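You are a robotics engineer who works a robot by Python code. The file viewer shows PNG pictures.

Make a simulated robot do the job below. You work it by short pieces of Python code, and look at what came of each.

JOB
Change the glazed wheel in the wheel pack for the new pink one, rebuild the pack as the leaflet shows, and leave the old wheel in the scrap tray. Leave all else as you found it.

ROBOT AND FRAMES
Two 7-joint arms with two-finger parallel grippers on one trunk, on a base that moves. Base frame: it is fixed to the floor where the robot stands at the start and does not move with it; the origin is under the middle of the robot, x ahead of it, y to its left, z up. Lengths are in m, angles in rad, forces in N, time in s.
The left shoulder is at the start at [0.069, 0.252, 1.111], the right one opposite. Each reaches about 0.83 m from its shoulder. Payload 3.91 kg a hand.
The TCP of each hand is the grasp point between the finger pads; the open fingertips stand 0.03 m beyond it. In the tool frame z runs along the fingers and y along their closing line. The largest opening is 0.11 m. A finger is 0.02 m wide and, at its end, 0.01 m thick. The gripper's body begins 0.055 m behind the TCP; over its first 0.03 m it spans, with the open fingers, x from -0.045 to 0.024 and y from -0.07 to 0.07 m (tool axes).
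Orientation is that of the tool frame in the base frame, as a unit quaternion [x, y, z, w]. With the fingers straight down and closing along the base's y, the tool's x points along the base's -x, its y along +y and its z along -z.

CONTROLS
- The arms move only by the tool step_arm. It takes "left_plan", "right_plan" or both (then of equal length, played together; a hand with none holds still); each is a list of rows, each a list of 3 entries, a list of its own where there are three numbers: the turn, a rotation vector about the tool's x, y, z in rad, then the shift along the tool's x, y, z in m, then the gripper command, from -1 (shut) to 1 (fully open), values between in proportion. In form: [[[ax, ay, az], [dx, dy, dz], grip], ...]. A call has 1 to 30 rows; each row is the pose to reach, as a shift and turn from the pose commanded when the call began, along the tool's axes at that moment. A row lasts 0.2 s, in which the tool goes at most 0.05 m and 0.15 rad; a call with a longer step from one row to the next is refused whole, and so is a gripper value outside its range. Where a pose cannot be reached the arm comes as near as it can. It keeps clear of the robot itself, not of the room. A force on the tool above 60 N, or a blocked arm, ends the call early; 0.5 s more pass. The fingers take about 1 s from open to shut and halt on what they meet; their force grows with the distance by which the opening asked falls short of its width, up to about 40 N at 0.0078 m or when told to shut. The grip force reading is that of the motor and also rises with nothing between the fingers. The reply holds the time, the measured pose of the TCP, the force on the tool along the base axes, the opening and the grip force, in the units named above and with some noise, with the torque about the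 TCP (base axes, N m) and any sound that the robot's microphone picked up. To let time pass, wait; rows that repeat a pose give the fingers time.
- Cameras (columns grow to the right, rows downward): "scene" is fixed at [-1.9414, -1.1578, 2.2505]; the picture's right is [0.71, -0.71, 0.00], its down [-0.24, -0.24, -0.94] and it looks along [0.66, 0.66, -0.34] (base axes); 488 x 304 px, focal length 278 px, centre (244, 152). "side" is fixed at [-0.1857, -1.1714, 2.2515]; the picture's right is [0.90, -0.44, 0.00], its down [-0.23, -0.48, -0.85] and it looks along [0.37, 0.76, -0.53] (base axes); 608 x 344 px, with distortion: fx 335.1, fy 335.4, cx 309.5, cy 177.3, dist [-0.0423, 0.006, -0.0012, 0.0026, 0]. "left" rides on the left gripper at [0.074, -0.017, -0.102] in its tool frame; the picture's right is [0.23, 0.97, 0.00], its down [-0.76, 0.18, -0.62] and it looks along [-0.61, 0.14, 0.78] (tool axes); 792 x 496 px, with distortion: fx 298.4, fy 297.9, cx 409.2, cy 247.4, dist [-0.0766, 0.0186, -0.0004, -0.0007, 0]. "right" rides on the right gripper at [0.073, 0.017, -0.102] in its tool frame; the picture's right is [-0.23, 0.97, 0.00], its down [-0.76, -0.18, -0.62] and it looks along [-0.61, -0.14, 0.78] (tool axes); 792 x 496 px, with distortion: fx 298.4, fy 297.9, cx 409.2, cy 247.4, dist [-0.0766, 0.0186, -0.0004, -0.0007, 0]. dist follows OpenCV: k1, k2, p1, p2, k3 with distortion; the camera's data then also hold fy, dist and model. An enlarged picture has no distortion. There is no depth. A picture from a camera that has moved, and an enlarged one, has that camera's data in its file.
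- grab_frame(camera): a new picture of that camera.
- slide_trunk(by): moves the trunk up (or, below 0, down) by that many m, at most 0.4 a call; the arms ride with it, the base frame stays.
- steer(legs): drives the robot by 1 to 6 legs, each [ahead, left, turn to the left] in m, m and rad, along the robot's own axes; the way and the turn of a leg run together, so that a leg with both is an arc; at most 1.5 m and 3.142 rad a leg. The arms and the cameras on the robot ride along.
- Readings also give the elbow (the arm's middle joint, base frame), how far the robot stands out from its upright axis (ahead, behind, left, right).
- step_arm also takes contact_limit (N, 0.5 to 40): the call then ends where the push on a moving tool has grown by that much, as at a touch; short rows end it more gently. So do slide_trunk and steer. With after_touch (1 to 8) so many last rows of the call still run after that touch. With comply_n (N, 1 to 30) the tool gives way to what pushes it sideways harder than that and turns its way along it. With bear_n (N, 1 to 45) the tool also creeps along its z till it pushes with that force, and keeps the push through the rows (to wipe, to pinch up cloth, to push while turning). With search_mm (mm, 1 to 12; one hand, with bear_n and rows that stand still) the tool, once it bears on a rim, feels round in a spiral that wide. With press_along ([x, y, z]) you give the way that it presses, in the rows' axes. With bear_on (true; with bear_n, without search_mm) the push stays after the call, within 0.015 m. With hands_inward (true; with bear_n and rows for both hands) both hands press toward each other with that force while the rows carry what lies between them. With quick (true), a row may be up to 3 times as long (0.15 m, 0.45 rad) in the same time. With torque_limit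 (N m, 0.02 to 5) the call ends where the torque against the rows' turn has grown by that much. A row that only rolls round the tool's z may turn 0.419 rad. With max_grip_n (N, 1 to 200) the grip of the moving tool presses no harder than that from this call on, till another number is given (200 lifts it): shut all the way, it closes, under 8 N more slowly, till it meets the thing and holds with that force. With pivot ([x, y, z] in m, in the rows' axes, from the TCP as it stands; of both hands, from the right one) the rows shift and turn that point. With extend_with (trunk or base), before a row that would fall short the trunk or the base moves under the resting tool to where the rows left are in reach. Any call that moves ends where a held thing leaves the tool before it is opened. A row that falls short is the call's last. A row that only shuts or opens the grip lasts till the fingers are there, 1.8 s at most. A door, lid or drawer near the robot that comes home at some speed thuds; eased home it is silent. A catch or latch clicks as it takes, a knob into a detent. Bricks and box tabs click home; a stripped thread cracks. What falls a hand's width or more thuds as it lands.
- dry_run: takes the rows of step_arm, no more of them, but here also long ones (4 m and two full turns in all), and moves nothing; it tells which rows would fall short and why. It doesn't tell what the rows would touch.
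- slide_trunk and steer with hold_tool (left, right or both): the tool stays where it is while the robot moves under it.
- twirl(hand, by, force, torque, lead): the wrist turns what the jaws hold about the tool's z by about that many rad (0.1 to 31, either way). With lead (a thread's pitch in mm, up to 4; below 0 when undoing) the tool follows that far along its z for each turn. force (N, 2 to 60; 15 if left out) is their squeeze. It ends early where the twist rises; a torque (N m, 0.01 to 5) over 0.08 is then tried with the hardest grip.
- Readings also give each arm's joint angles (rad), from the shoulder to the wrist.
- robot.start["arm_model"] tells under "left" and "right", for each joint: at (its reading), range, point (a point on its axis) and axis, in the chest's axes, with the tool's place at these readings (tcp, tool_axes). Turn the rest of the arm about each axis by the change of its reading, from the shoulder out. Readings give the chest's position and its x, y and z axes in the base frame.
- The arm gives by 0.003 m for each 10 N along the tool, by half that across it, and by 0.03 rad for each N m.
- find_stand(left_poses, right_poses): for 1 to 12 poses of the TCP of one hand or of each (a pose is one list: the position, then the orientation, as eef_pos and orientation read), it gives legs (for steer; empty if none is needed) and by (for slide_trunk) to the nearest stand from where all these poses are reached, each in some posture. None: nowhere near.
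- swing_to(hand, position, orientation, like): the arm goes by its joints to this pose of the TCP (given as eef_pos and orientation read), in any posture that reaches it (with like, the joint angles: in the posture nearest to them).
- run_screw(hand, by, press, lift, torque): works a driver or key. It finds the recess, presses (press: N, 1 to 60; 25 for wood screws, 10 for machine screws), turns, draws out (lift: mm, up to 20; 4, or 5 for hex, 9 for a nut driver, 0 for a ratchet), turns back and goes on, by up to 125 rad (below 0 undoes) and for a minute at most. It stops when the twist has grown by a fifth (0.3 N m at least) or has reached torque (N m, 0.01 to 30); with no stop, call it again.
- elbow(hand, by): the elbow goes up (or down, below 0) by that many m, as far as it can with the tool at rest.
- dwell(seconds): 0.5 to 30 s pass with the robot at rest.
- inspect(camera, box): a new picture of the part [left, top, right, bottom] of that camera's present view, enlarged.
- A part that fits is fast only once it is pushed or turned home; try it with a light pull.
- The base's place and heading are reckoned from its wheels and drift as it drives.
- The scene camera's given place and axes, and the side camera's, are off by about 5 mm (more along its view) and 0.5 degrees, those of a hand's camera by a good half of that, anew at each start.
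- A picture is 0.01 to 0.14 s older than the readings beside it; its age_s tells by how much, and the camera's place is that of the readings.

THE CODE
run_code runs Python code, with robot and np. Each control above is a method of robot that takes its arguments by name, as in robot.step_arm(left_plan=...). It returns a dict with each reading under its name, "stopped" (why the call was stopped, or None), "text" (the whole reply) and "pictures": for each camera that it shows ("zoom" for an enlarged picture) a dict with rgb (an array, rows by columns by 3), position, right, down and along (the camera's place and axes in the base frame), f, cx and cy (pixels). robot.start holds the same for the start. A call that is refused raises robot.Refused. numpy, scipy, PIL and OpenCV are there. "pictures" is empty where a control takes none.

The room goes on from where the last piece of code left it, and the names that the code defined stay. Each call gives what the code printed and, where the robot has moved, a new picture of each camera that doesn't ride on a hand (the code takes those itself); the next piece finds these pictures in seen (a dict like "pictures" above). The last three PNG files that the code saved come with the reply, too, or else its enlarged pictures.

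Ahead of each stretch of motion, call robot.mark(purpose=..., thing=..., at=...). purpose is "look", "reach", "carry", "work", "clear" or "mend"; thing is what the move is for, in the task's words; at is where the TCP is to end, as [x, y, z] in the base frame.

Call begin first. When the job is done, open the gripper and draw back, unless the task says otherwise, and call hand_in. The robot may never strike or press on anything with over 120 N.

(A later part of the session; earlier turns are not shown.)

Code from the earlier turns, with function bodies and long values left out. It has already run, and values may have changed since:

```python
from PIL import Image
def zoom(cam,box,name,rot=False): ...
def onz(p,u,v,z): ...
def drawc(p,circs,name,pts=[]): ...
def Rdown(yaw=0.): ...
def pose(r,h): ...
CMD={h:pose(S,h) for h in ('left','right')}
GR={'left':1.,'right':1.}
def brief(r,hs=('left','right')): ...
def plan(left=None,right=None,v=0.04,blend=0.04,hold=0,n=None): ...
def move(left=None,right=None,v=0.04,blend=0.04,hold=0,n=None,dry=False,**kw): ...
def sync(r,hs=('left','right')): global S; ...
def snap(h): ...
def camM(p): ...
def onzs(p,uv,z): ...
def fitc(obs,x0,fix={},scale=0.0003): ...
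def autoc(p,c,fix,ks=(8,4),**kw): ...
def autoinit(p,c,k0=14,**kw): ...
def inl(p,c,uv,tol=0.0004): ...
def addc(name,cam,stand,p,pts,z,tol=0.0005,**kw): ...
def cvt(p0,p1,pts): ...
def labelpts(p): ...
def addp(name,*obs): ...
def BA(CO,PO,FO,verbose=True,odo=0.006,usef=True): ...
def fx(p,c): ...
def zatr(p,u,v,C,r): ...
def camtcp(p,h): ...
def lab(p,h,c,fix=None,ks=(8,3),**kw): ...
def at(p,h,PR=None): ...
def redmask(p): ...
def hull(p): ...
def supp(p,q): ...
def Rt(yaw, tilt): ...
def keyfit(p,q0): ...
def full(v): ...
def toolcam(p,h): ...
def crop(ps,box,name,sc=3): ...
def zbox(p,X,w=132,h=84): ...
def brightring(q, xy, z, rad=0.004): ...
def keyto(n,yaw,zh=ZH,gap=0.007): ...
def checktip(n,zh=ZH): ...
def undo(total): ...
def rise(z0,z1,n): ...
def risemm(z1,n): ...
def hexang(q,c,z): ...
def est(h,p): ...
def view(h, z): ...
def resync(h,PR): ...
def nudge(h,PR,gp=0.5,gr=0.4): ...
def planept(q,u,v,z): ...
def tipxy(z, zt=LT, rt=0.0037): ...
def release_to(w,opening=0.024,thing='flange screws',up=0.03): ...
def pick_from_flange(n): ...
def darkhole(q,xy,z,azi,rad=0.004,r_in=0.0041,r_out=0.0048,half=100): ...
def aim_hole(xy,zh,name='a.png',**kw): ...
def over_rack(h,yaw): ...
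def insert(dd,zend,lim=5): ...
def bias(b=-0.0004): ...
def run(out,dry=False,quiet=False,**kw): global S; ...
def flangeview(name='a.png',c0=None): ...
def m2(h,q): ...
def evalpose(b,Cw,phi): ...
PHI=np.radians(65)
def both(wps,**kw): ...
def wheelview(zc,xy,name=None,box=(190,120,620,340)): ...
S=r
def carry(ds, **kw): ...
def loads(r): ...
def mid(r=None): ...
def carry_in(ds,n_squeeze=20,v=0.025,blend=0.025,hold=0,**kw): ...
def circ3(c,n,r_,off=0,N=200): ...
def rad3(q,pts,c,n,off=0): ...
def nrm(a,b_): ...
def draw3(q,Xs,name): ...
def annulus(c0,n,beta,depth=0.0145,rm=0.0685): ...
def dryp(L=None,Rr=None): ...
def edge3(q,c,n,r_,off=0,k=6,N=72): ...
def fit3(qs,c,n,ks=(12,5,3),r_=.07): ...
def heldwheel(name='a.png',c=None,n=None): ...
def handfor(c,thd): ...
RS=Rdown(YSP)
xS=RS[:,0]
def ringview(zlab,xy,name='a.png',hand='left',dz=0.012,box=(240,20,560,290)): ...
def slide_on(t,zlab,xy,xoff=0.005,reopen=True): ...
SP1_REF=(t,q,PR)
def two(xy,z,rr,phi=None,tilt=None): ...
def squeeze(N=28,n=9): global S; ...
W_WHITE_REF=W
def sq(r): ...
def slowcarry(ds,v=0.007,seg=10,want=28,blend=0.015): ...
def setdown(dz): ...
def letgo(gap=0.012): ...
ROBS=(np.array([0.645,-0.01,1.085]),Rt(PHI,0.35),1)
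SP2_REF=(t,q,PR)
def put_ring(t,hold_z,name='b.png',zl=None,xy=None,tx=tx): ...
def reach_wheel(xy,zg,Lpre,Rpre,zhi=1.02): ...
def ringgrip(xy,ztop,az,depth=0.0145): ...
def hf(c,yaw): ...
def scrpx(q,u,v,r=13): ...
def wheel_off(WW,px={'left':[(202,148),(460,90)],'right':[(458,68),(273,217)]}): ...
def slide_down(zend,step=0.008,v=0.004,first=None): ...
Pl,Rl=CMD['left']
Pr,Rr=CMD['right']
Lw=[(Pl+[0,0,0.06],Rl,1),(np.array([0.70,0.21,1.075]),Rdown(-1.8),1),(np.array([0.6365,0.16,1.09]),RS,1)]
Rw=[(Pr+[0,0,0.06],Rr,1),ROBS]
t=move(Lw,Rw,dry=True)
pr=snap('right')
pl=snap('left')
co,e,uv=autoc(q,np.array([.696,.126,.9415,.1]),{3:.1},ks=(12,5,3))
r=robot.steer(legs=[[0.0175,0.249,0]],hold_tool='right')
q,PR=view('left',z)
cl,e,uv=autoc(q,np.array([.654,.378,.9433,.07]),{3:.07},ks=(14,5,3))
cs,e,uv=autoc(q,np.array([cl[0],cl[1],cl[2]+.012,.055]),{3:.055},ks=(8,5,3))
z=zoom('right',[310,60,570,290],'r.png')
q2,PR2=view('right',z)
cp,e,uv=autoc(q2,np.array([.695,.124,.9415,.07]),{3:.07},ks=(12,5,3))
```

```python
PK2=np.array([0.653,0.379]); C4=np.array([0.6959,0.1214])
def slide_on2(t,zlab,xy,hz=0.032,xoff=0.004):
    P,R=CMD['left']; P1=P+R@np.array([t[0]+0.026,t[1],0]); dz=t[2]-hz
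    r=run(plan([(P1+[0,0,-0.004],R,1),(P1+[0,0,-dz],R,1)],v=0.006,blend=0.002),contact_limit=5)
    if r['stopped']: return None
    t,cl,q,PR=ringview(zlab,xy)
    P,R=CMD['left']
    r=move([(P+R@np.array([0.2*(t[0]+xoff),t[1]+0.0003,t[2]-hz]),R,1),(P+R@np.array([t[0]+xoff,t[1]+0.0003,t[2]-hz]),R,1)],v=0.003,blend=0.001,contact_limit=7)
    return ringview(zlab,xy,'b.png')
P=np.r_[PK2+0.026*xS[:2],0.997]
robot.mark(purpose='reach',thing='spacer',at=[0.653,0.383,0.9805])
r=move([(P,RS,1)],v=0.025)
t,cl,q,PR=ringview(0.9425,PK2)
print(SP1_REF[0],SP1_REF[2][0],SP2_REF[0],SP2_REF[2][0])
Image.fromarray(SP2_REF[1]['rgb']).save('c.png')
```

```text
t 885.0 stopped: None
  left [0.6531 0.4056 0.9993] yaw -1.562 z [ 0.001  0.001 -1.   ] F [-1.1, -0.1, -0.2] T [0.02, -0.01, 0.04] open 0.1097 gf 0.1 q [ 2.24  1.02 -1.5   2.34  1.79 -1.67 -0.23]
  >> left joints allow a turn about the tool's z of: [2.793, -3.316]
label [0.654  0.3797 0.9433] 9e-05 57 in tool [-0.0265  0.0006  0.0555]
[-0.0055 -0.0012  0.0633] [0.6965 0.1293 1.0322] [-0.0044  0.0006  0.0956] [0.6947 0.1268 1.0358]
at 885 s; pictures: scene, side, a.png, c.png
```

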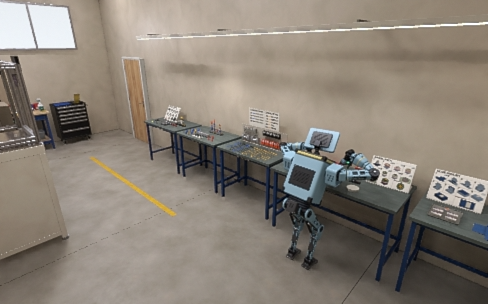

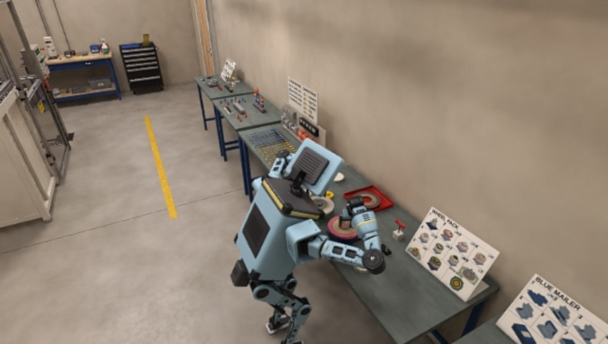

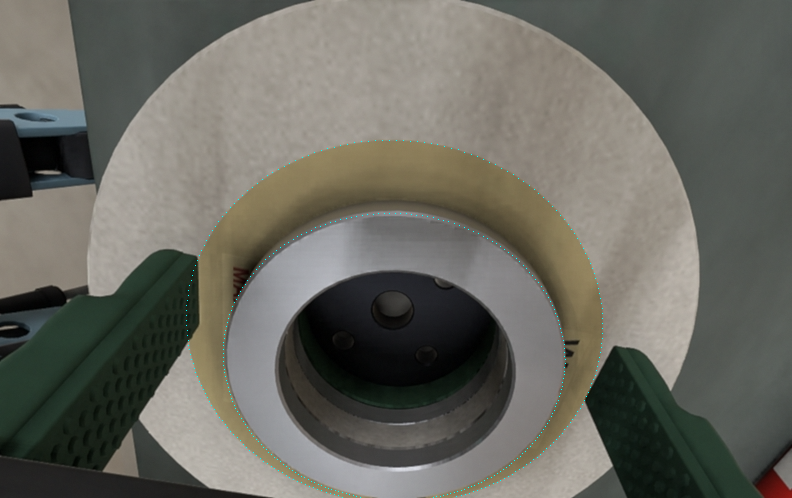

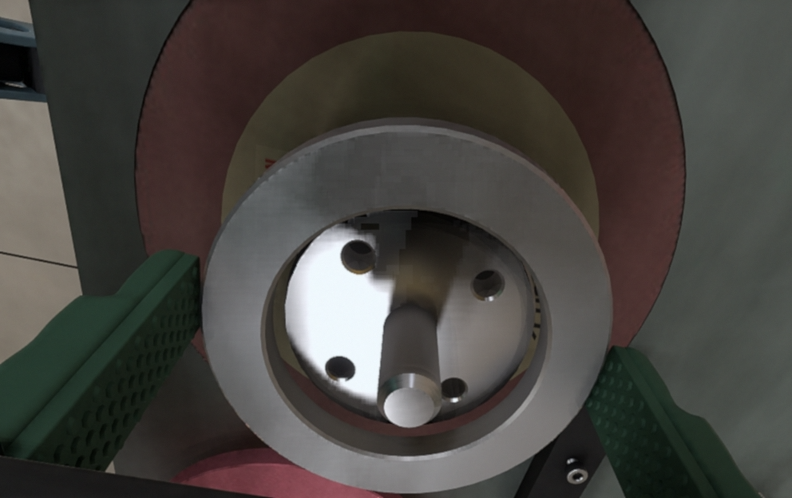

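```python
cb,e,uv=autoc(q,np.array([cl[0],cl[1],cl[2]+0.012,.0385]),{2:cl[2]+0.012},ks=(6,4,3)); print('bore',cb,e,len(inl(q,cb,uv)))
cs,e,uv=autoc(q,np.array([cl[0],cl[1],cl[2]+0.012,.055]),{2:cl[2]+0.012},ks=(4,3)); print('outer',cs,e,len(inl(q,cs,uv)))
drawc(q,[cb,cs],'c.png')
print(PR[1].T@(cb[:3]-PR[0]),PR[1].T@(cs[:3]-PR[0]),t)
```

```text
bore [0.6541 0.38   0.9553 0.0391] 5e-05 62
outer [0.654  0.3808 0.9553 0.0546] 0.00011 51
[-0.0262  0.0008  0.0435] [-0.0253  0.0006  0.0435] [-0.0265  0.0006  0.0555]
at 885 s; pictures: c.png
```

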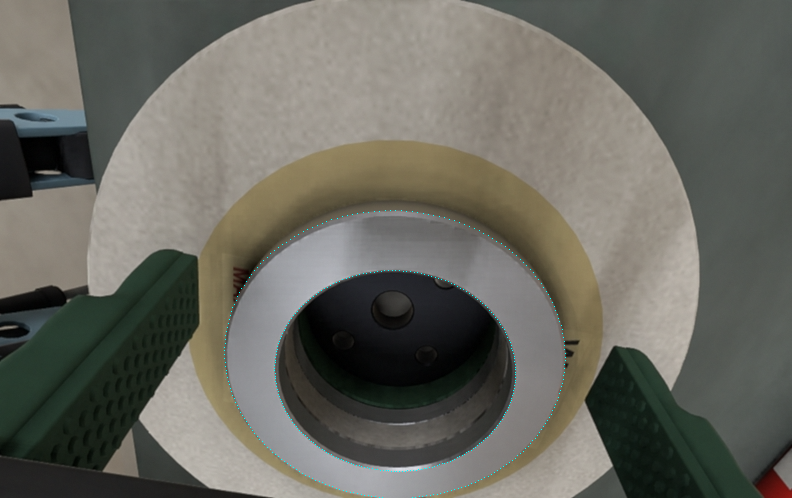

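```python
o=slide_on2(t,0.9433,(0.654,0.380),hz=0.037,xoff=0.0035)
if o is not None:
    t,cl,q,PR=o
    cb,e,uv=autoc(q,np.array([cl[0],cl[1],cl[2]+0.012,.0391]),{2:cl[2]+0.012},ks=(8,4,3)); print('bore',cb,e,len(inl(q,cb,uv)),PR[1].T@(cb[:3]-PR[0]))
```

```text
t 886.3 stopped: None
  left [0.6536 0.4047 0.981 ] yaw -1.562 z [ 0.001  0.001 -1.   ] F [0.2, 0.3, 0.6] T [-0.01, 0.01, -0.03] open 0.1097 gf 0.0 q [ 2.2   1.02 -1.52  2.35  1.73 -1.64 -0.22]
  >> left joints allow a turn about the tool's z of: [2.793, -3.142]
label [0.6533 0.3796 0.9437] 8e-05 42 in tool [-0.0256  0.0002  0.0367]
t 888.5 stopped: None
  left [0.6537 0.3844 0.98  ] yaw -1.562 z [ 0.001  0.001 -1.   ] F [-0.3, 0.2, -1.4] T [0.05, 0.04, 0.02] open 0.1097 gf 0.1 q [ 2.2   0.95 -1.52  2.34  1.74 -1.64 -0.16]
  >> left joints allow a turn about the tool's z of: [2.793, -3.142]
label [0.6531 0.3805 0.9434] 8e-05 57 in tool [-0.0035 -0.0005  0.0373]
bore [0.653  0.3799 0.9554 0.0392] 5e-05 66 [-0.0041 -0.0007  0.0253]
at 888 s; pictures: scene, side, a.png, b.png
```

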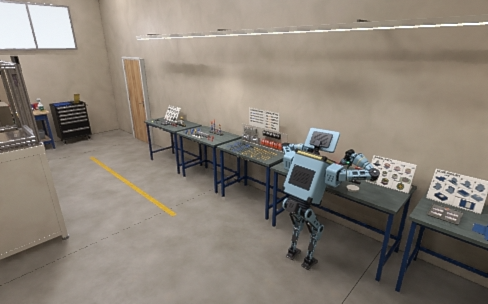

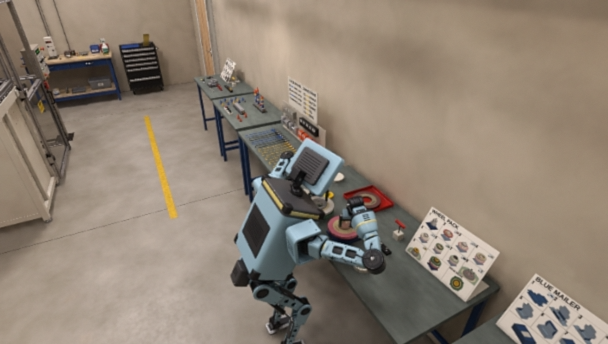

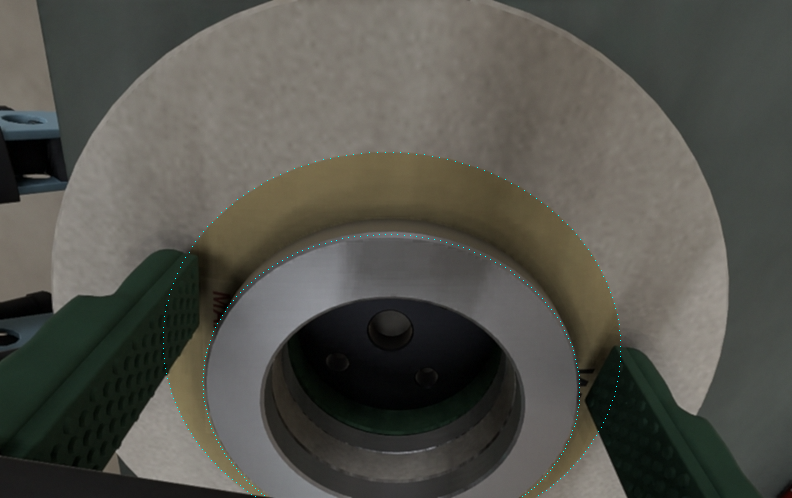

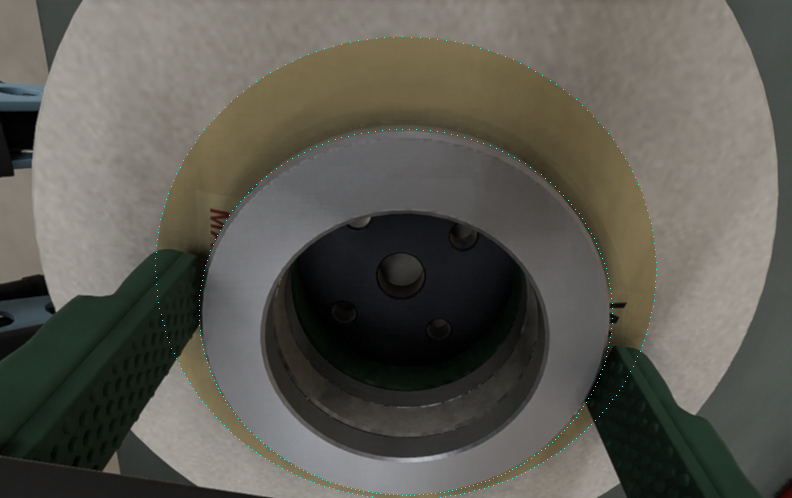

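```python
P,R=CMD['left']
r=move([(P,R,-1)],n=1,hold=1,max_grip_n=200)
robot.mark(purpose='carry',thing='spacer',at=[0.696,0.126,0.979])
r=move([(P+[0,0,0.012],R,-1)],v=0.008,hold=1)
def heldring(name='c.png',zt=0.0253,rb=0.0391):
    z=zoom('left',[240,20,560,290],name); qt=toolcam(z,'left')
    # bore of the held ring in the tool frame
    cb,e,uv=autoc(qt,np.array([-0.004,-0.0005,zt,rb]),{3:rb},ks=(8,4,3)); print('bore in tool',cb,e,len(inl(qt,cb,uv))); drawc(qt,[cb],name); return cb
hb=heldring()
```

```text
t 889.2 stopped: None
  left [0.6537 0.3843 0.9801] yaw -1.562 z [ 0.001  0.001 -1.   ] F [-0.5, -0.1, -0.1] T [0.0, 0.01, -0.03] open 0.1095 gf 39.9 q [ 2.2   0.95 -1.52  2.34  1.74 -1.64 -0.16]
  >> left joints allow a turn about the tool's z of: [2.793, -3.142]
t 890.0 stopped: None
  left [0.654  0.3827 0.9919] yaw -1.562 z [ 0.001  0.001 -1.   ] F [-0.5, 0.0, -2.4] T [0.03, 0.01, 0.01] open 0.1095 gf 39.1 q [ 2.22  0.94 -1.49  2.33  1.77 -1.66 -0.16]
  >> left joints allow a turn about the tool's z of: [2.793, -3.142]
bore in tool [-0.0044 -0.0007  0.0257  0.0391] 6e-05 58
at 890 s; pictures: scene, side, c.png
```

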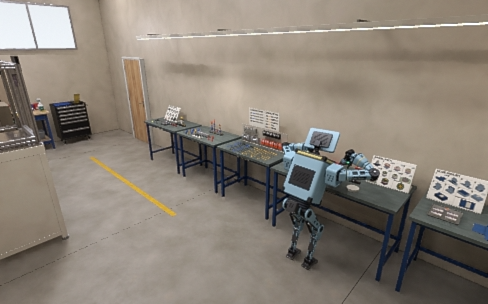

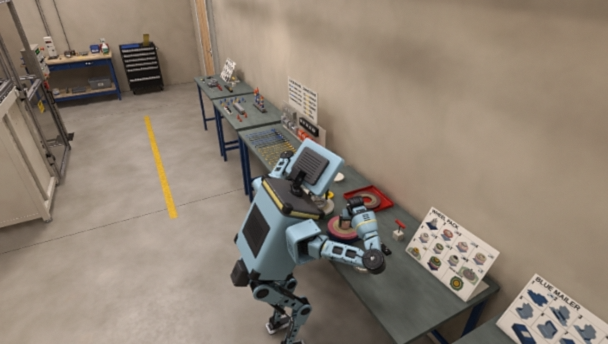

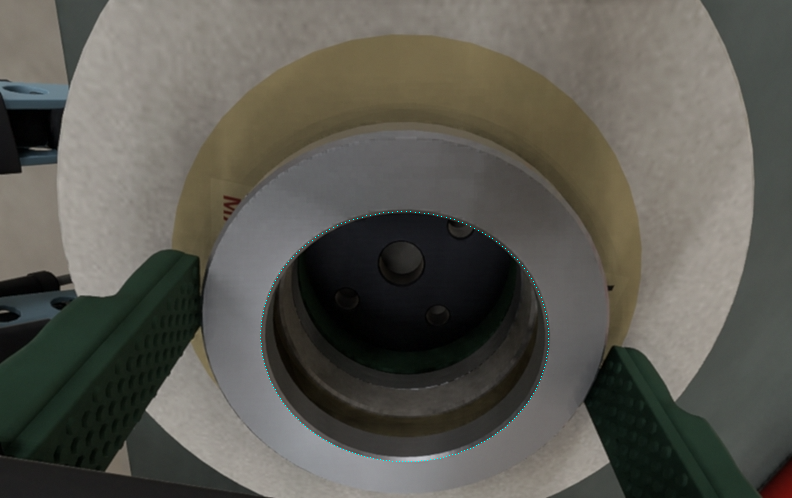

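```python
P,R=CMD['left']; T=np.r_[np.array([0.6955,0.1235])-(R@hb[:3])[:2],1.0375]
Lw=[(np.r_[P[:2]+[0.003,-0.02],1.07],R,-1),(np.r_[T[:2]+[-0.012,0.09],1.086],R,-1),(np.r_[T[:2],1.086],R,-1),(T,R,-1)]
t_=move(Lw,dry=True)
if 'every row' in t_:
    r=move(Lw,v=0.028,blend=0.015,hold=1)
    hb=heldring()
    t,cl,q,PR=ringview(0.9415,(0.6955,0.1235))
    print('offset label-bore in tool',t[:2]-hb[:2])
```

```text
every row is in reach
t 893.4 stopped: None
  left [0.6956 0.1281 1.0399] yaw -1.559 z [ 0.004  0.001 -1.   ] F [-0.3, 0.6, -1.2] T [0.02, 0.05, 0.03] open 0.1095 gf 39.6 q [ 2.36  0.11 -1.53  1.7   1.86 -1.61  0.04]
  >> left joints allow a turn about the tool's z of: [2.967, -3.316]
bore in tool [-0.005  -0.0012  0.0281  0.0391] 0.00019 44
label [0.6943 0.1251 0.9419] 3e-05 43 in tool [-0.0035 -0.0019  0.0978]
offset label-bore in tool [ 0.0015 -0.0008]
at 893 s; pictures: scene, side, c.png, a.png
```

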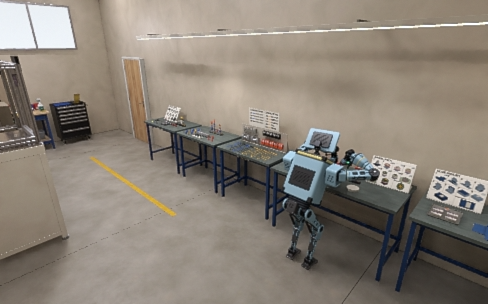

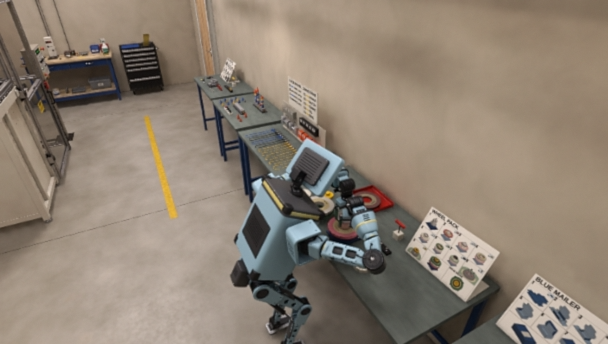

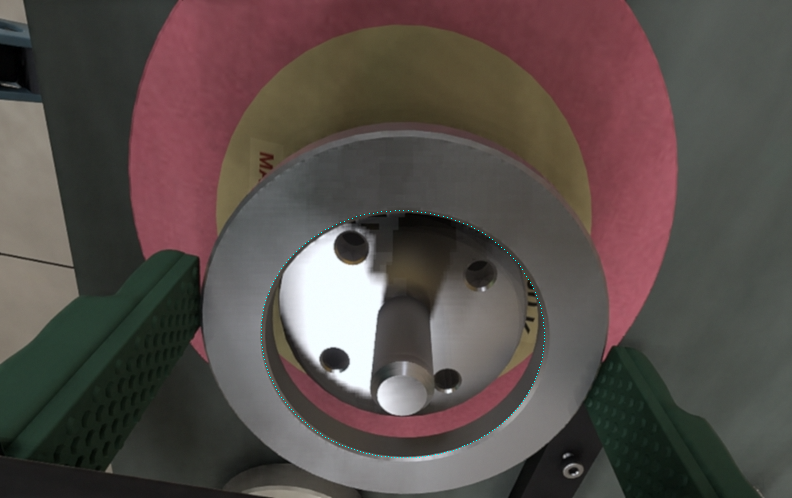

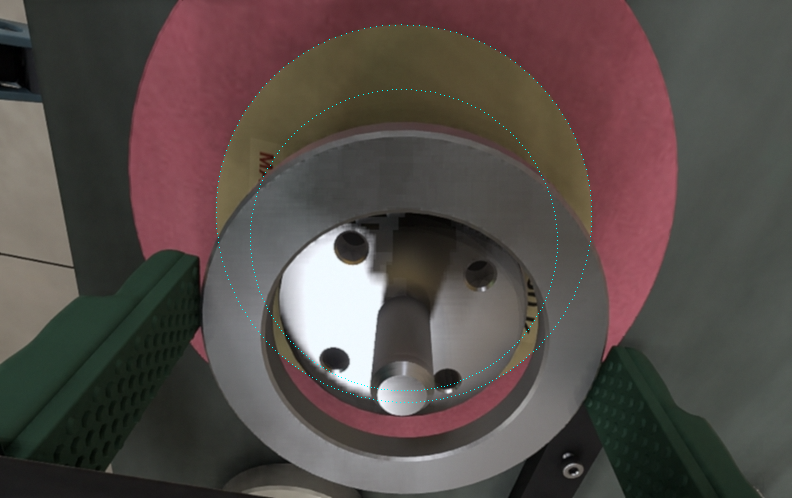

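```python
hb=np.array([-0.0044,-0.0007,0.0257,0.0391])
P,R=CMD['left']; d=R@np.array([t[0]-hb[0],t[1]-hb[1]+0.0002,0])
r=move([(P+d+[0,0,-0.003],R,-1),(P+d+[0,0,-(t[2]-0.0377-0.003)],R,-1)],v=0.005,blend=0.001,contact_limit=6)
t,cl,q,PR=ringview(0.9415,(0.6945,0.125))
```

```text
t 896.7 stopped: None
  left [0.6941 0.1285 0.9822] yaw -1.562 z [ 0.001  0.001 -1.   ] F [-0.3, -0.5, -1.1] T [0.0, 0.01, -0.02] open 0.1095 gf 39.5 q [ 2.26  0.12 -1.61  1.76  1.76 -1.53  0.07]
  >> left joints allow a turn about the tool's z of: [2.967, -3.316]
label [0.6939 0.1244 0.9417] 7e-05 40 in tool [-0.0047 -0.0002  0.0406]
at 897 s; pictures: scene, side, a.png
```

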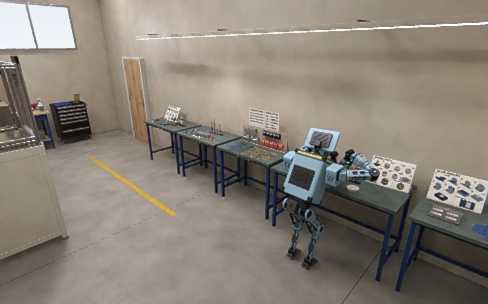

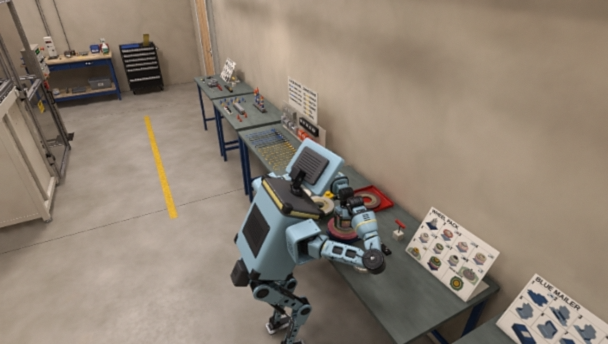

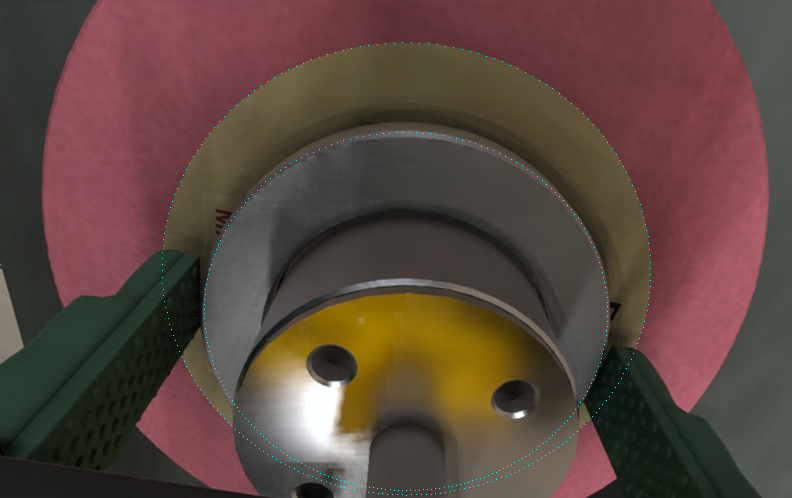

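```python
P,R=CMD['left']; P1=P+[0,0,-0.0027]
r=move([(P1,R,-1)],v=0.002,hold=1,contact_limit=4)
P1=CMD['left'][0]
robot.mark(purpose='clear',thing='spacer',at=(P1+R@np.array([0.02,0,-0.04])).tolist())
r=move([(P1,R,1)],n=1,hold=1,quiet=True)
r=move([(P1+R@np.array([0.017,0,-0.002]),R,1)],v=0.005)
t,cl,q,PR=ringview(0.9415,(0.694,0.1245),'b.png')
```

```text
t 897.5 stopped: None
  left [0.6953 0.1288 0.9787] yaw -1.562 z [ 0.001  0.001 -1.   ] F [-0.2, -0.8, -0.3] T [0.0, -0.05, -0.02] open 0.1095 gf 39.6 q [ 2.26  0.12 -1.61  1.76  1.75 -1.52  0.07]
  >> left joints allow a turn about the tool's z of: [2.967, -3.316]
t 899.5 stopped: None
  left [0.6948 0.1454 0.981 ] yaw -1.562 z [ 0.001  0.001 -1.   ] F [0.9, 0.0, -0.2] T [0.03, -0.02, 0.03] open 0.1101 gf 0.0 q [ 2.26  0.17 -1.6   1.81  1.75 -1.53  0.07]
  >> left joints allow a turn about the tool's z of: [2.967, -3.316]
label [0.6944 0.1244 0.9412] 9e-05 40 in tool [-0.0218 -0.0007  0.0395]
at 900 s; pictures: scene, side, b.png
```

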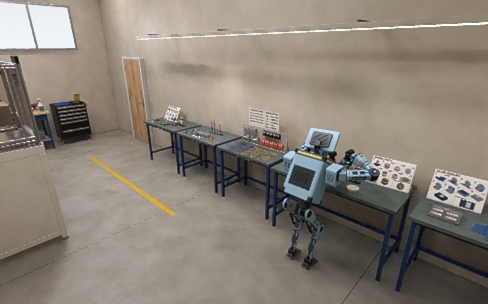

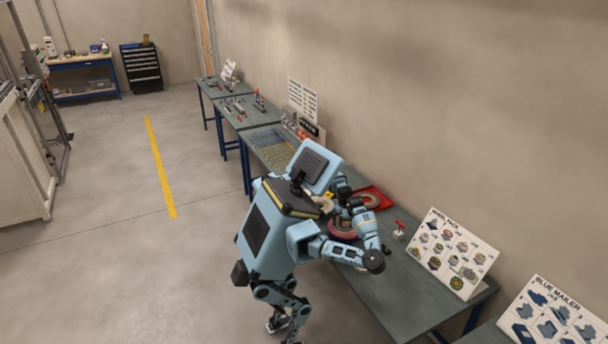

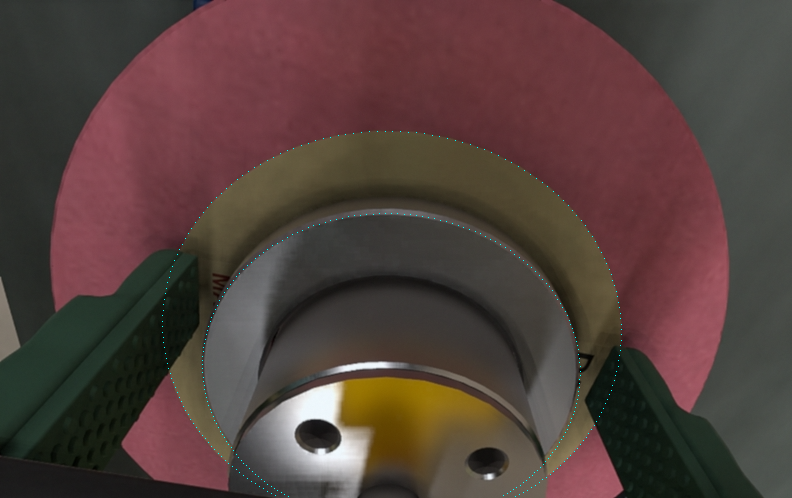

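```python
PK2=np.array([0.6533,0.380]); C4=np.array([0.6945,0.1245])
def stagger(Lw,Rw,lag,v=0.03,blend=0.015,first='left'):
    a=plan(Lw,None,v,blend)['left']; b=plan(None,Rw,v,blend)['right']
    if first=='left': b=[(CMD['right'][0],CMD['right'][1],GR['right'])]*lag+b
    else: a=[(CMD['left'][0],CMD['left'][1],GR['left'])]*lag+a
    n=max(len(a),len(b)); a+=[a[-1]]*(n-len(a)); b+=[b[-1]]*(n-len(b))
    print('rows',n,'min TCP distance %.3f'%min(np.linalg.norm(x[0]-y[0]) for x,y in zip(a,b)))
    return {'left':a,'right':b}
def to_stack(ztop,zrise):
    P,R=CMD['left']; hi=two(PK2,1.02,0.108); lo=two(PK2,ztop+0.010,0.101)
    Lw=[(np.r_[P[:2]+[0,0.012],zrise],R,1),(np.array([0.70,0.30,zrise+0.01]),Rdown(-1.8),1),hi[0],lo[0]]
    Rw=[(np.array([0.612,0.10,1.085]),Rt(PHI,0.15),1),(np.array([0.607,0.23,1.075]),hi[1][1],1),hi[1],lo[1]]
    return stagger(Lw,Rw,3)
out=to_stack(0.9433,1.04)
robot.mark(purpose='reach',thing='white wheel',at=two(PK2,0.9533,0.101)[0][0].tolist())
t_=run(out,dry=True)
if 'every row' in t_:
    r=run(out); W=wheelview(0.9433,PK2)
```

```text
rows 18 min TCP distance 0.187
every row is in reach
t 903.6 stopped: None
  left [0.6951 0.4732 0.9543] yaw -2.007 z [-0.013 -0.035 -0.999] F [0.0, -0.6, -0.3] T [0.01, 0.02, -0.04] open 0.1101 gf 0.0 q [ 2.16  1.18 -1.56  2.19  1.68 -1.6  -0.99]
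  right [0.6098 0.2872 0.9551] yaw 1.132 z [ 0.017  0.03  -0.999] F [0.6, 0.3, 0.0] T [0.0, -0.03, -0.01] open 0.1075 gf 0.1 q [ 2.19 -0.09 -1.57  1.83 -1.48  1.51 -2.36]
  >> left joints allow a turn about the tool's z of: [1.92, -4.014] | right joints allow a turn about the tool's z of: [5.411, -0.524]
left label [0.6544 0.3798 0.9426] 3e-05 21 in tool [-0.1017  0.0025  0.0162]
right label [0.6547 0.3789 0.9425] 0.0001 18 in tool [-0.1012 -0.001   0.0155]
at 904 s; pictures: scene, side, left.png, right.png
```

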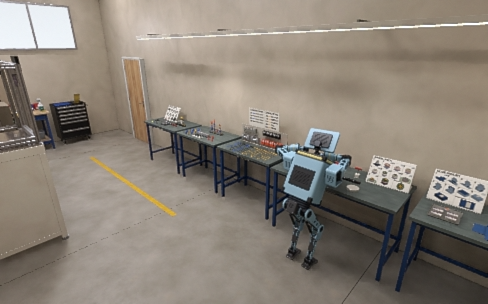

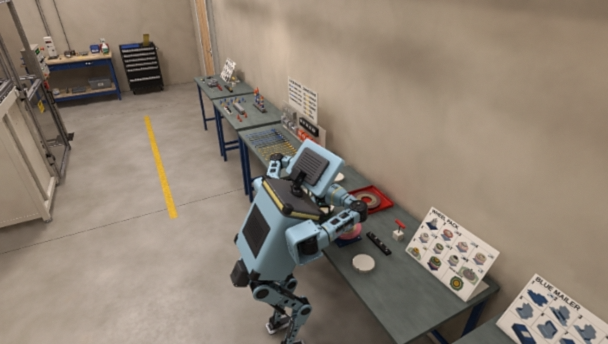

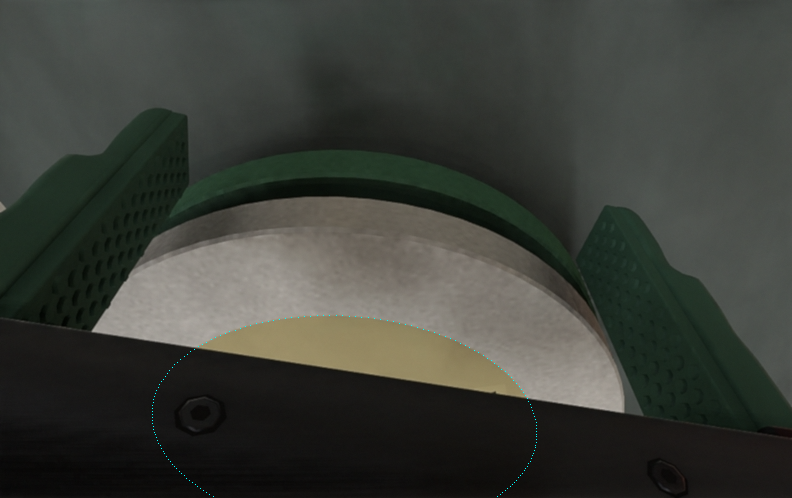

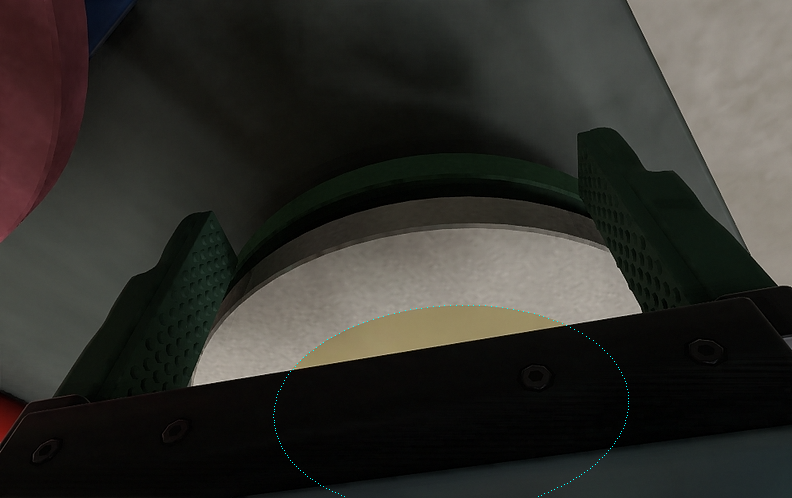

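```python
PKW=np.array([0.6545,0.3794]); a,b_=two(PKW,0.9518,0.097)
r=move([a],[b_],v=0.003,quiet=True); loads(r)
r=squeeze()
W=wheelview(0.9433,PKW)
```

```text
squeeze -0.6 net [1.  1.1 0.9] middle [0.6544 0.38   0.9534] dz(l-r) -0.0006
t 906.4 stopped: None
  left [0.6928 0.4648 0.9538] yaw -1.994 z [ 0.    -0.004 -1.   ] F [10.8, 25.4, 0.1] T [0.63, -0.25, 0.03] open 0.1101 gf 0.1 q [ 2.16  1.16 -1.56  2.22  1.65 -1.61 -0.93]
  right [0.615  0.2939 0.954 ] yaw 1.132 z [ 0.003  0.002 -1.   ] F [-10.4, -26.4, 4.8] T [-0.54, 0.22, -0.08] open 0.1081 gf 1.3 q [ 2.19 -0.12 -1.57  1.76 -1.46  1.53 -2.39]
  >> left joints allow a turn about the tool's z of: [1.92, -3.84] | right joints allow a turn about the tool's z of: [5.411, -0.524]
squeeze 28.0 net [ 0.4 -1.   4.9] middle [0.6539 0.3793 0.9539] dz(l-r) -0.0002
left label [0.6548 0.3813 0.9421] 4e-05 23 in tool [-0.0923 -0.0006  0.0119]
right label [0.6547 0.3783 0.9459] 6e-05 18 in tool [-0.0927 -0.      0.0084]
at 906 s; pictures: scene, side, left.png, right.png
```

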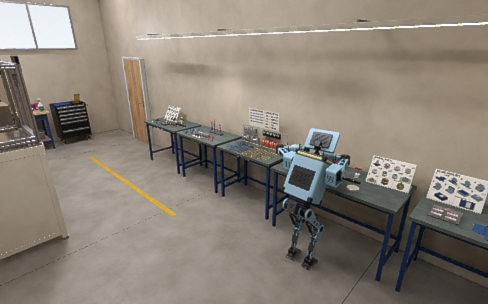

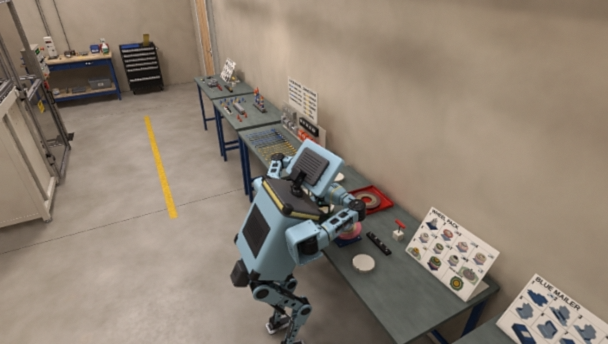

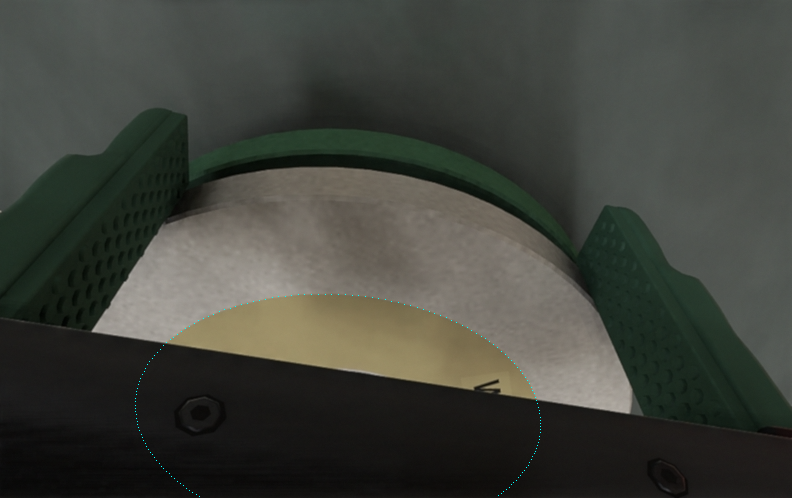

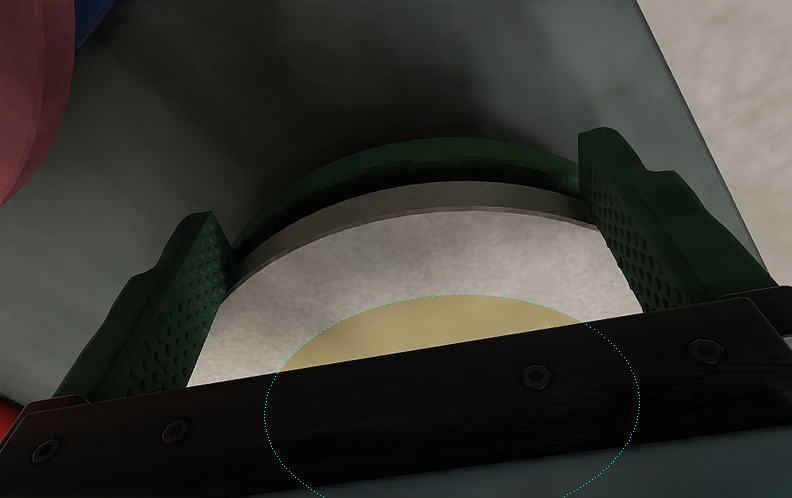

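```python
TM=np.array([0.6958,0.123])
robot.mark(purpose='carry',thing='white wheel',at=[TM[0],TM[1],0.98])
ok=slowcarry([[0,0,0.014]],v=0.004,seg=14)
def to_arbor(zend=1.0265):
    m=mid(); m[2]=(CMD['left'][0][2]+CMD['right'][0][2])/2-0.0015; D=np.r_[TM-m[:2],0]; up=1.083-m[2]
    return slowcarry([D*0.03+[0,0,up*0.55],D*0.30+[0,0,up],D+[0,0,up],D+[0,0,zend-m[2]+0.004]],v=0.009,seg=14,blend=0.012)
print(CMD['left'][0],CMD['right'][0],mid())
if ok:
    ok=to_arbor(); print(ok)
    if ok: W=wheelview(mid()[2]-0.0105,TM)
```

```text
every row is in reach
mid [0.6548 0.3815 0.965 ] squeeze 27.9 weight 9.9 dz 0.0012 T 0.11 0.0 [] None
[0.6928 0.4648 0.9678] [0.615  0.2939 0.968 ] [0.6548 0.3815 0.965 ]
every row is in reach
mid [0.6635 0.33   1.0609] squeeze 28.2 weight 10.2 dz 0.0008 T 0.15 -0.09 [] None
mid [0.6815 0.2122 1.0823] squeeze 27.6 weight 8.4 dz -0.0001 T 0.1 -0.02 [] None
mid [0.6967 0.1224 1.0496] squeeze 24.1 weight 9.4 dz 0.0012 T 0.12 0.0 [] None
mid [0.6972 0.1219 1.0299] squeeze 26.5 weight 10.4 dz 0.0016 T -0.01 -0.04 [] None
True
left label [0.6981 0.1233 1.0189] 4e-05 23 in tool [-0.0923 -0.0006  0.0119]
right label [0.6986 0.1217 1.0179] 9e-05 21 in tool [-0.0945 -0.0004  0.011 ]
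at 918 s; pictures: scene, side, left.png, right.png
```

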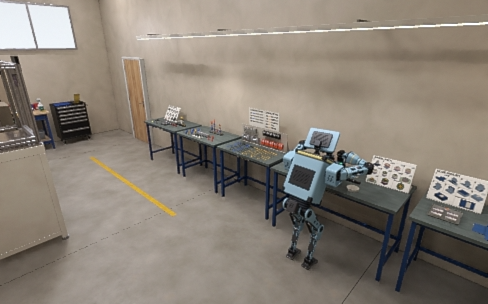

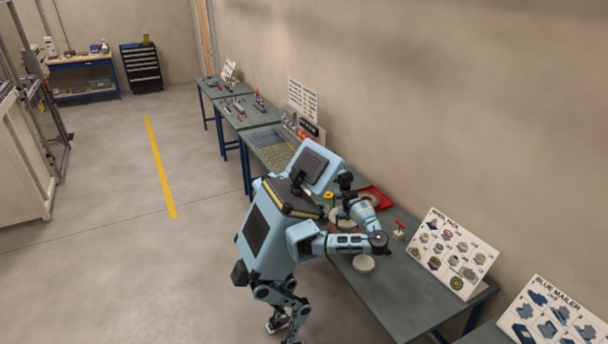

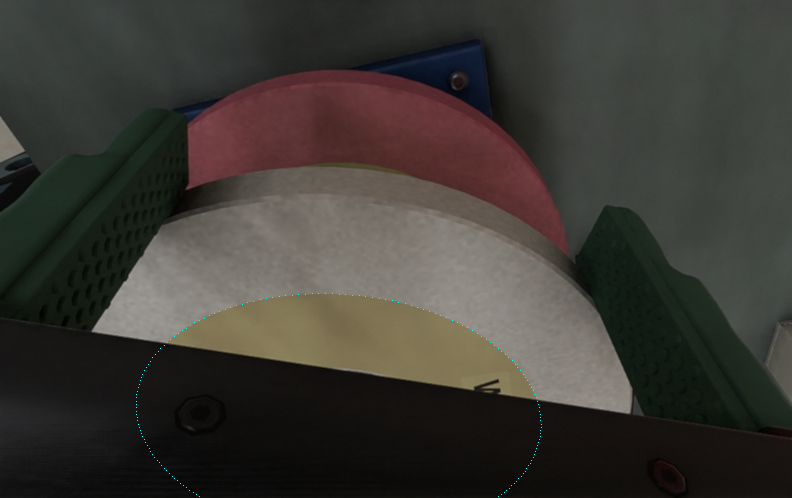

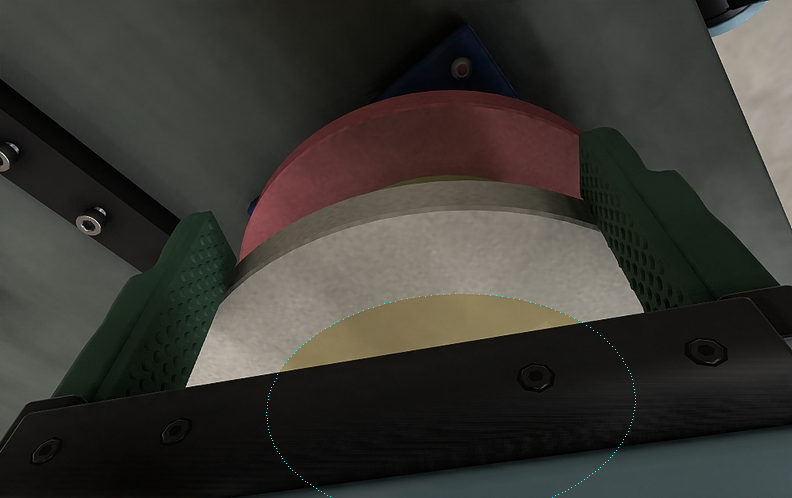

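```python
def wheel_off2(WW,px={'left':(459,82),'right':(461,68)}):
    X=[]
    for h in ('left','right'):
        q=WW[h][1]; u,v=px[h]
        a=scrpx(q,u,v,15); a=scrpx(q,int(round(a[0])),int(round(a[1]))); X.append(onz(q,a[0],a[1],0.877)); print(h,np.round(a,1),X[-1])
    c=np.mean(X,0); t=(WW['left'][2][0][:2]+WW['right'][2][0][:2])/2
    print('screws',c[:2],'tcp',t,'tcp-screws',t-c[:2]); return t-c[:2]
o_now=wheel_off2(W)
try: wheel_off2(W_WHITE_REF,{'left':(460,90),'right':(458,68)})
except Exception as e: print(e)
for h in ('left','right'):
    q=W[h][1]; c,e,uv=autoc(q,np.array([.695,.123,.9415,.1]),{2:.9415,3:.1},ks=(5,3)); print(h,'pink rim',c,e,len(inl(q,c,uv))); drawc(q,[c],h+'.png')
```

```text
left [458.4  80.3 296. ] [0.7604 0.1937 0.877 ]
right [460.5  67.4 376. ] [0.6318 0.0537 0.877 ]
screws [0.6961 0.1237] tcp [0.6971 0.1219] tcp-screws [ 0.001  -0.0018]
left [460.8  90.  322. ] [0.7587 0.1928 0.877 ]
right [457.6  64.9 393. ] [0.6308 0.053  0.877 ]
screws [0.6948 0.1229] tcp [0.696  0.1236] tcp-screws [0.0012 0.0006]
left pink rim [0.6963 0.1237 0.9415 0.1   ] 0.00023 10
right pink rim [0.6963 0.122  0.9415 0.1   ] 6e-05 15
at 918 s; pictures: left.png, right.png
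```

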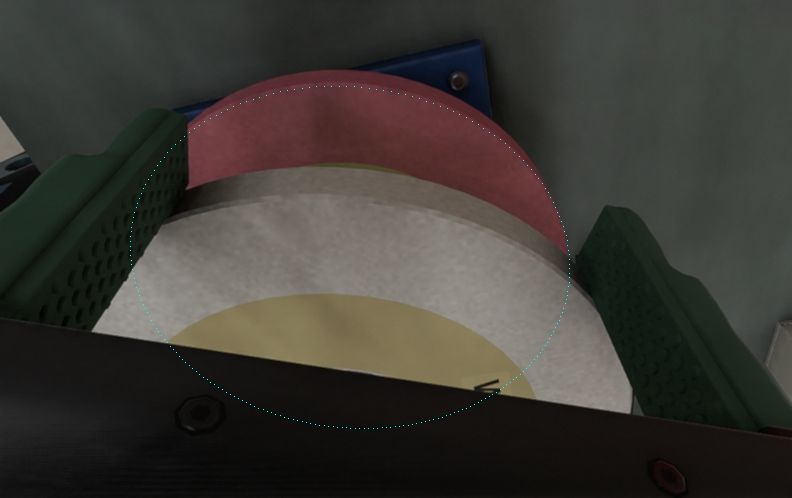

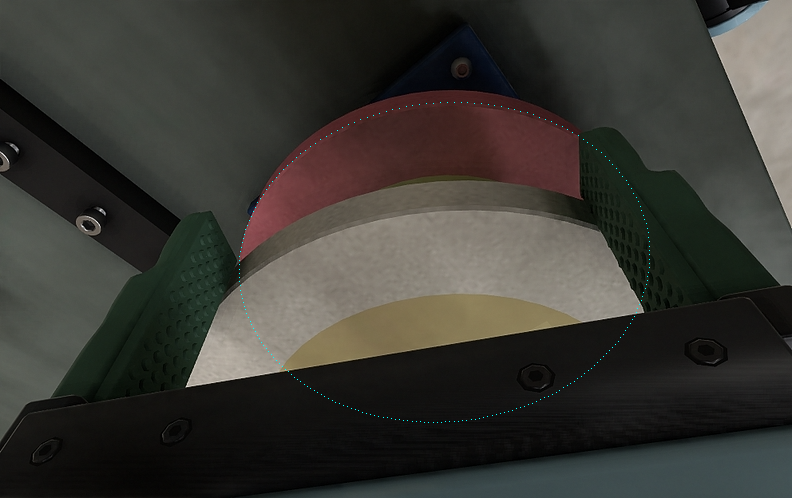

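```python
def enter(d,zend):
    dz=pose(S,'left')[0][2]-pose(S,'right')[0][2]; lv=float(np.clip((dz-0.0005)/2,-0.001,0.001)); z0=mid()[2]
    D=np.r_[d,1.0235-z0]
    r=move([(CMD['left'][0]+D+[0,0,-lv],None,1)],[(CMD['right'][0]+D+[0,0,lv],None,1)],v=0.002,quiet=True); loads(r)
    for i in range(3):
        F=np.array(r['left_force'])+np.array(r['right_force']); lat=np.clip(F[:2]*0.0001,-0.0008,0.0008)*(np.abs(F[:2])>1.5)
        r=carry([[lat[0],lat[1],-0.003]],v=0.0015,quiet=True); loads(r); s_,w_=sq(r)
        if w_<3: print('rests on the arbor'); return False
    return slide_down(zend,step=0.012,v=0.004,first=0.005)
ok=enter([-0.0004,0.0015],0.9835)
```

```text
squeeze 27.8 net [ 0.2 -0.2 -9.8] middle [0.6965 0.1239 1.0229] dz(l-r) 0.0000
squeeze 25.6 net [-0.9 -0.7 -9.9] middle [0.6958 0.1234 1.0196] dz(l-r) 0.0003
squeeze 28.1 net [-4.4 -0.2 -6.6] middle [0.6957 0.123  1.0171] dz(l-r) 0.0003
squeeze 26.1 net [-3.1  1.1 -8.9] middle [0.6959 0.1239 1.0141] dz(l-r) -0.0001
squeeze 26.2 net [-1.1 -0.7 -9.4] middle [0.6943 0.1233 1.0079] dz(l-r) 0.0014
squeeze 26.4 net [-2.1 -0.1 -7.8] middle [0.695  0.1235 0.9973] dz(l-r) 0.0012
squeeze 25.7 net [ -0.3  -0.7 -10. ] middle [0.6944 0.1234 0.9837] dz(l-r) 0.0003
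at 926 s; pictures: scene, side
```

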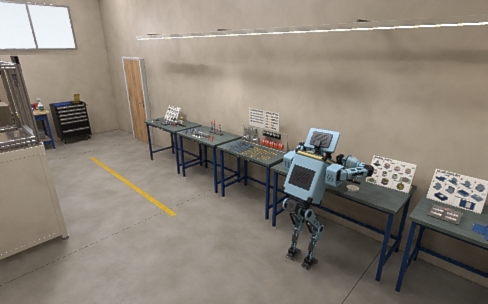

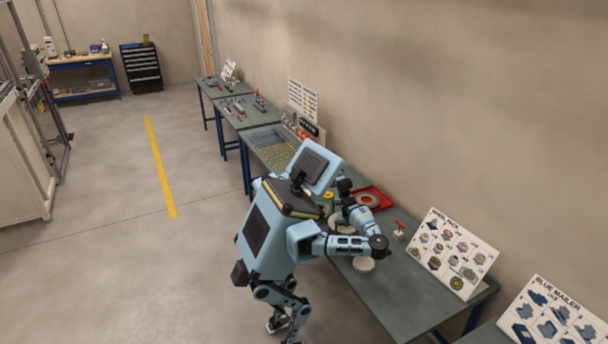

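```python
ok=setdown(0.0045); print(ok)
if ok:
    robot.mark(purpose='clear',thing='white wheel',at=[0.737,0.215,1.02])
    r=letgo(0.014)
    Pl,Rl=CMD['left']; Pr,Rr=CMD['right']
    Pa=np.r_[PK2+0.026*xS[:2],0.969]
    Lw=[(Pl+[0,0.004,0.045],Rl,1),(np.array([0.69,0.33,1.02]),Rdown(-1.7),1),(Pa+[0,0,0.02],RS,1),(Pa,RS,1)]
    Rw=[(Pr+[0,0,0.05],Rr,1),ROBS]
    robot.mark(purpose='reach',thing='spacer',at=[0.653,0.383,0.947])
    t_=move(Lw,Rw,dry=True)
    if 'every row' in t_:
        r=move(Lw,Rw,v=0.03,blend=0.02)
        t,cl,q,PR=ringview(0.9153,PK2)
        cb,e,uv=autoc(q,np.array([cl[0],cl[1],cl[2]+0.012,.0391]),{2:cl[2]+0.012},ks=(8,4,3)); print('bore',cb,e,len(inl(q,cb,uv)),PR[1].T@(cb[:3]-PR[0]))
        snap('right'); z=zoom('right',[310,60,570,290],'r.png'); q2,PR2=view('right',z)
        cp,e,uv=autoc(q2,np.array([.696,.1215,.9695,.07]),{3:.07},ks=(12,5,3)); print('white label',cp,e); drawc(q2,[cp],'r.png')
```

```text
mid [0.6948 0.1237 0.9812] squeeze 26.4 weight 7.1
mid [0.6947 0.1237 0.9811] squeeze 26.0 weight 2.0
True
t 930.2 stopped: None
  left [0.7347 0.2107 0.9811] yaw -2.006 z [-0.013 -0.035 -0.999] F [0.3, 0.4, 0.4] T [-0.03, -0.02, 0.0] open 0.1101 gf 0.1 q [ 2.24  0.37 -1.59  1.83  1.75 -1.54 -0.55]
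  right [0.6531 0.0325 0.9825] yaw 1.132 z [ 0.015  0.033 -0.999] F [0.5, -0.2, -0.4] T [-0.01, -0.01, -0.02] open 0.1078 gf 0.1 q [ 2.09  0.73 -1.37  2.3  -1.44  1.69 -2.69]
  >> left joints allow a turn about the tool's z of: [2.443, -4.014] | right joints allow a turn about the tool's z of: [5.76, -0.175]
every row is in reach
t 932.7 stopped: None
  left [0.6528 0.4077 0.9689] yaw -1.562 z [-0.001  0.001 -1.   ] F [0.7, -0.2, -0.1] T [0.03, -0.03, 0.02] open 0.1101 gf 0.1 q [ 2.25  1.04 -1.61  2.36  1.72 -1.59 -0.24]
  right [ 0.6438 -0.0083  1.0839] yaw 1.136 z [ 0.145  0.314 -0.938] F [0.0, -0.4, 0.6] T [-0.02, 0.0, 0.01] open 0.1078 gf 0.1 q [ 2.16  1.02 -1.09  2.36 -1.22  1.58 -2.86]
  >> left joints allow a turn about the tool's z of: [2.793, -3.142] | right joints allow a turn about the tool's z of: [5.934, -0.175]
label [0.6542 0.3796 0.916 ] 8e-05 54 in tool [-0.0282  0.0012  0.0528]
bore [0.6541 0.3788 0.928  0.0391] 5e-05 62 [-0.0289  0.0011  0.0408]
white label [0.6948 0.1237 0.9695 0.07  ] 6e-05
at 933 s; pictures: scene, side, a.png, r.png
```

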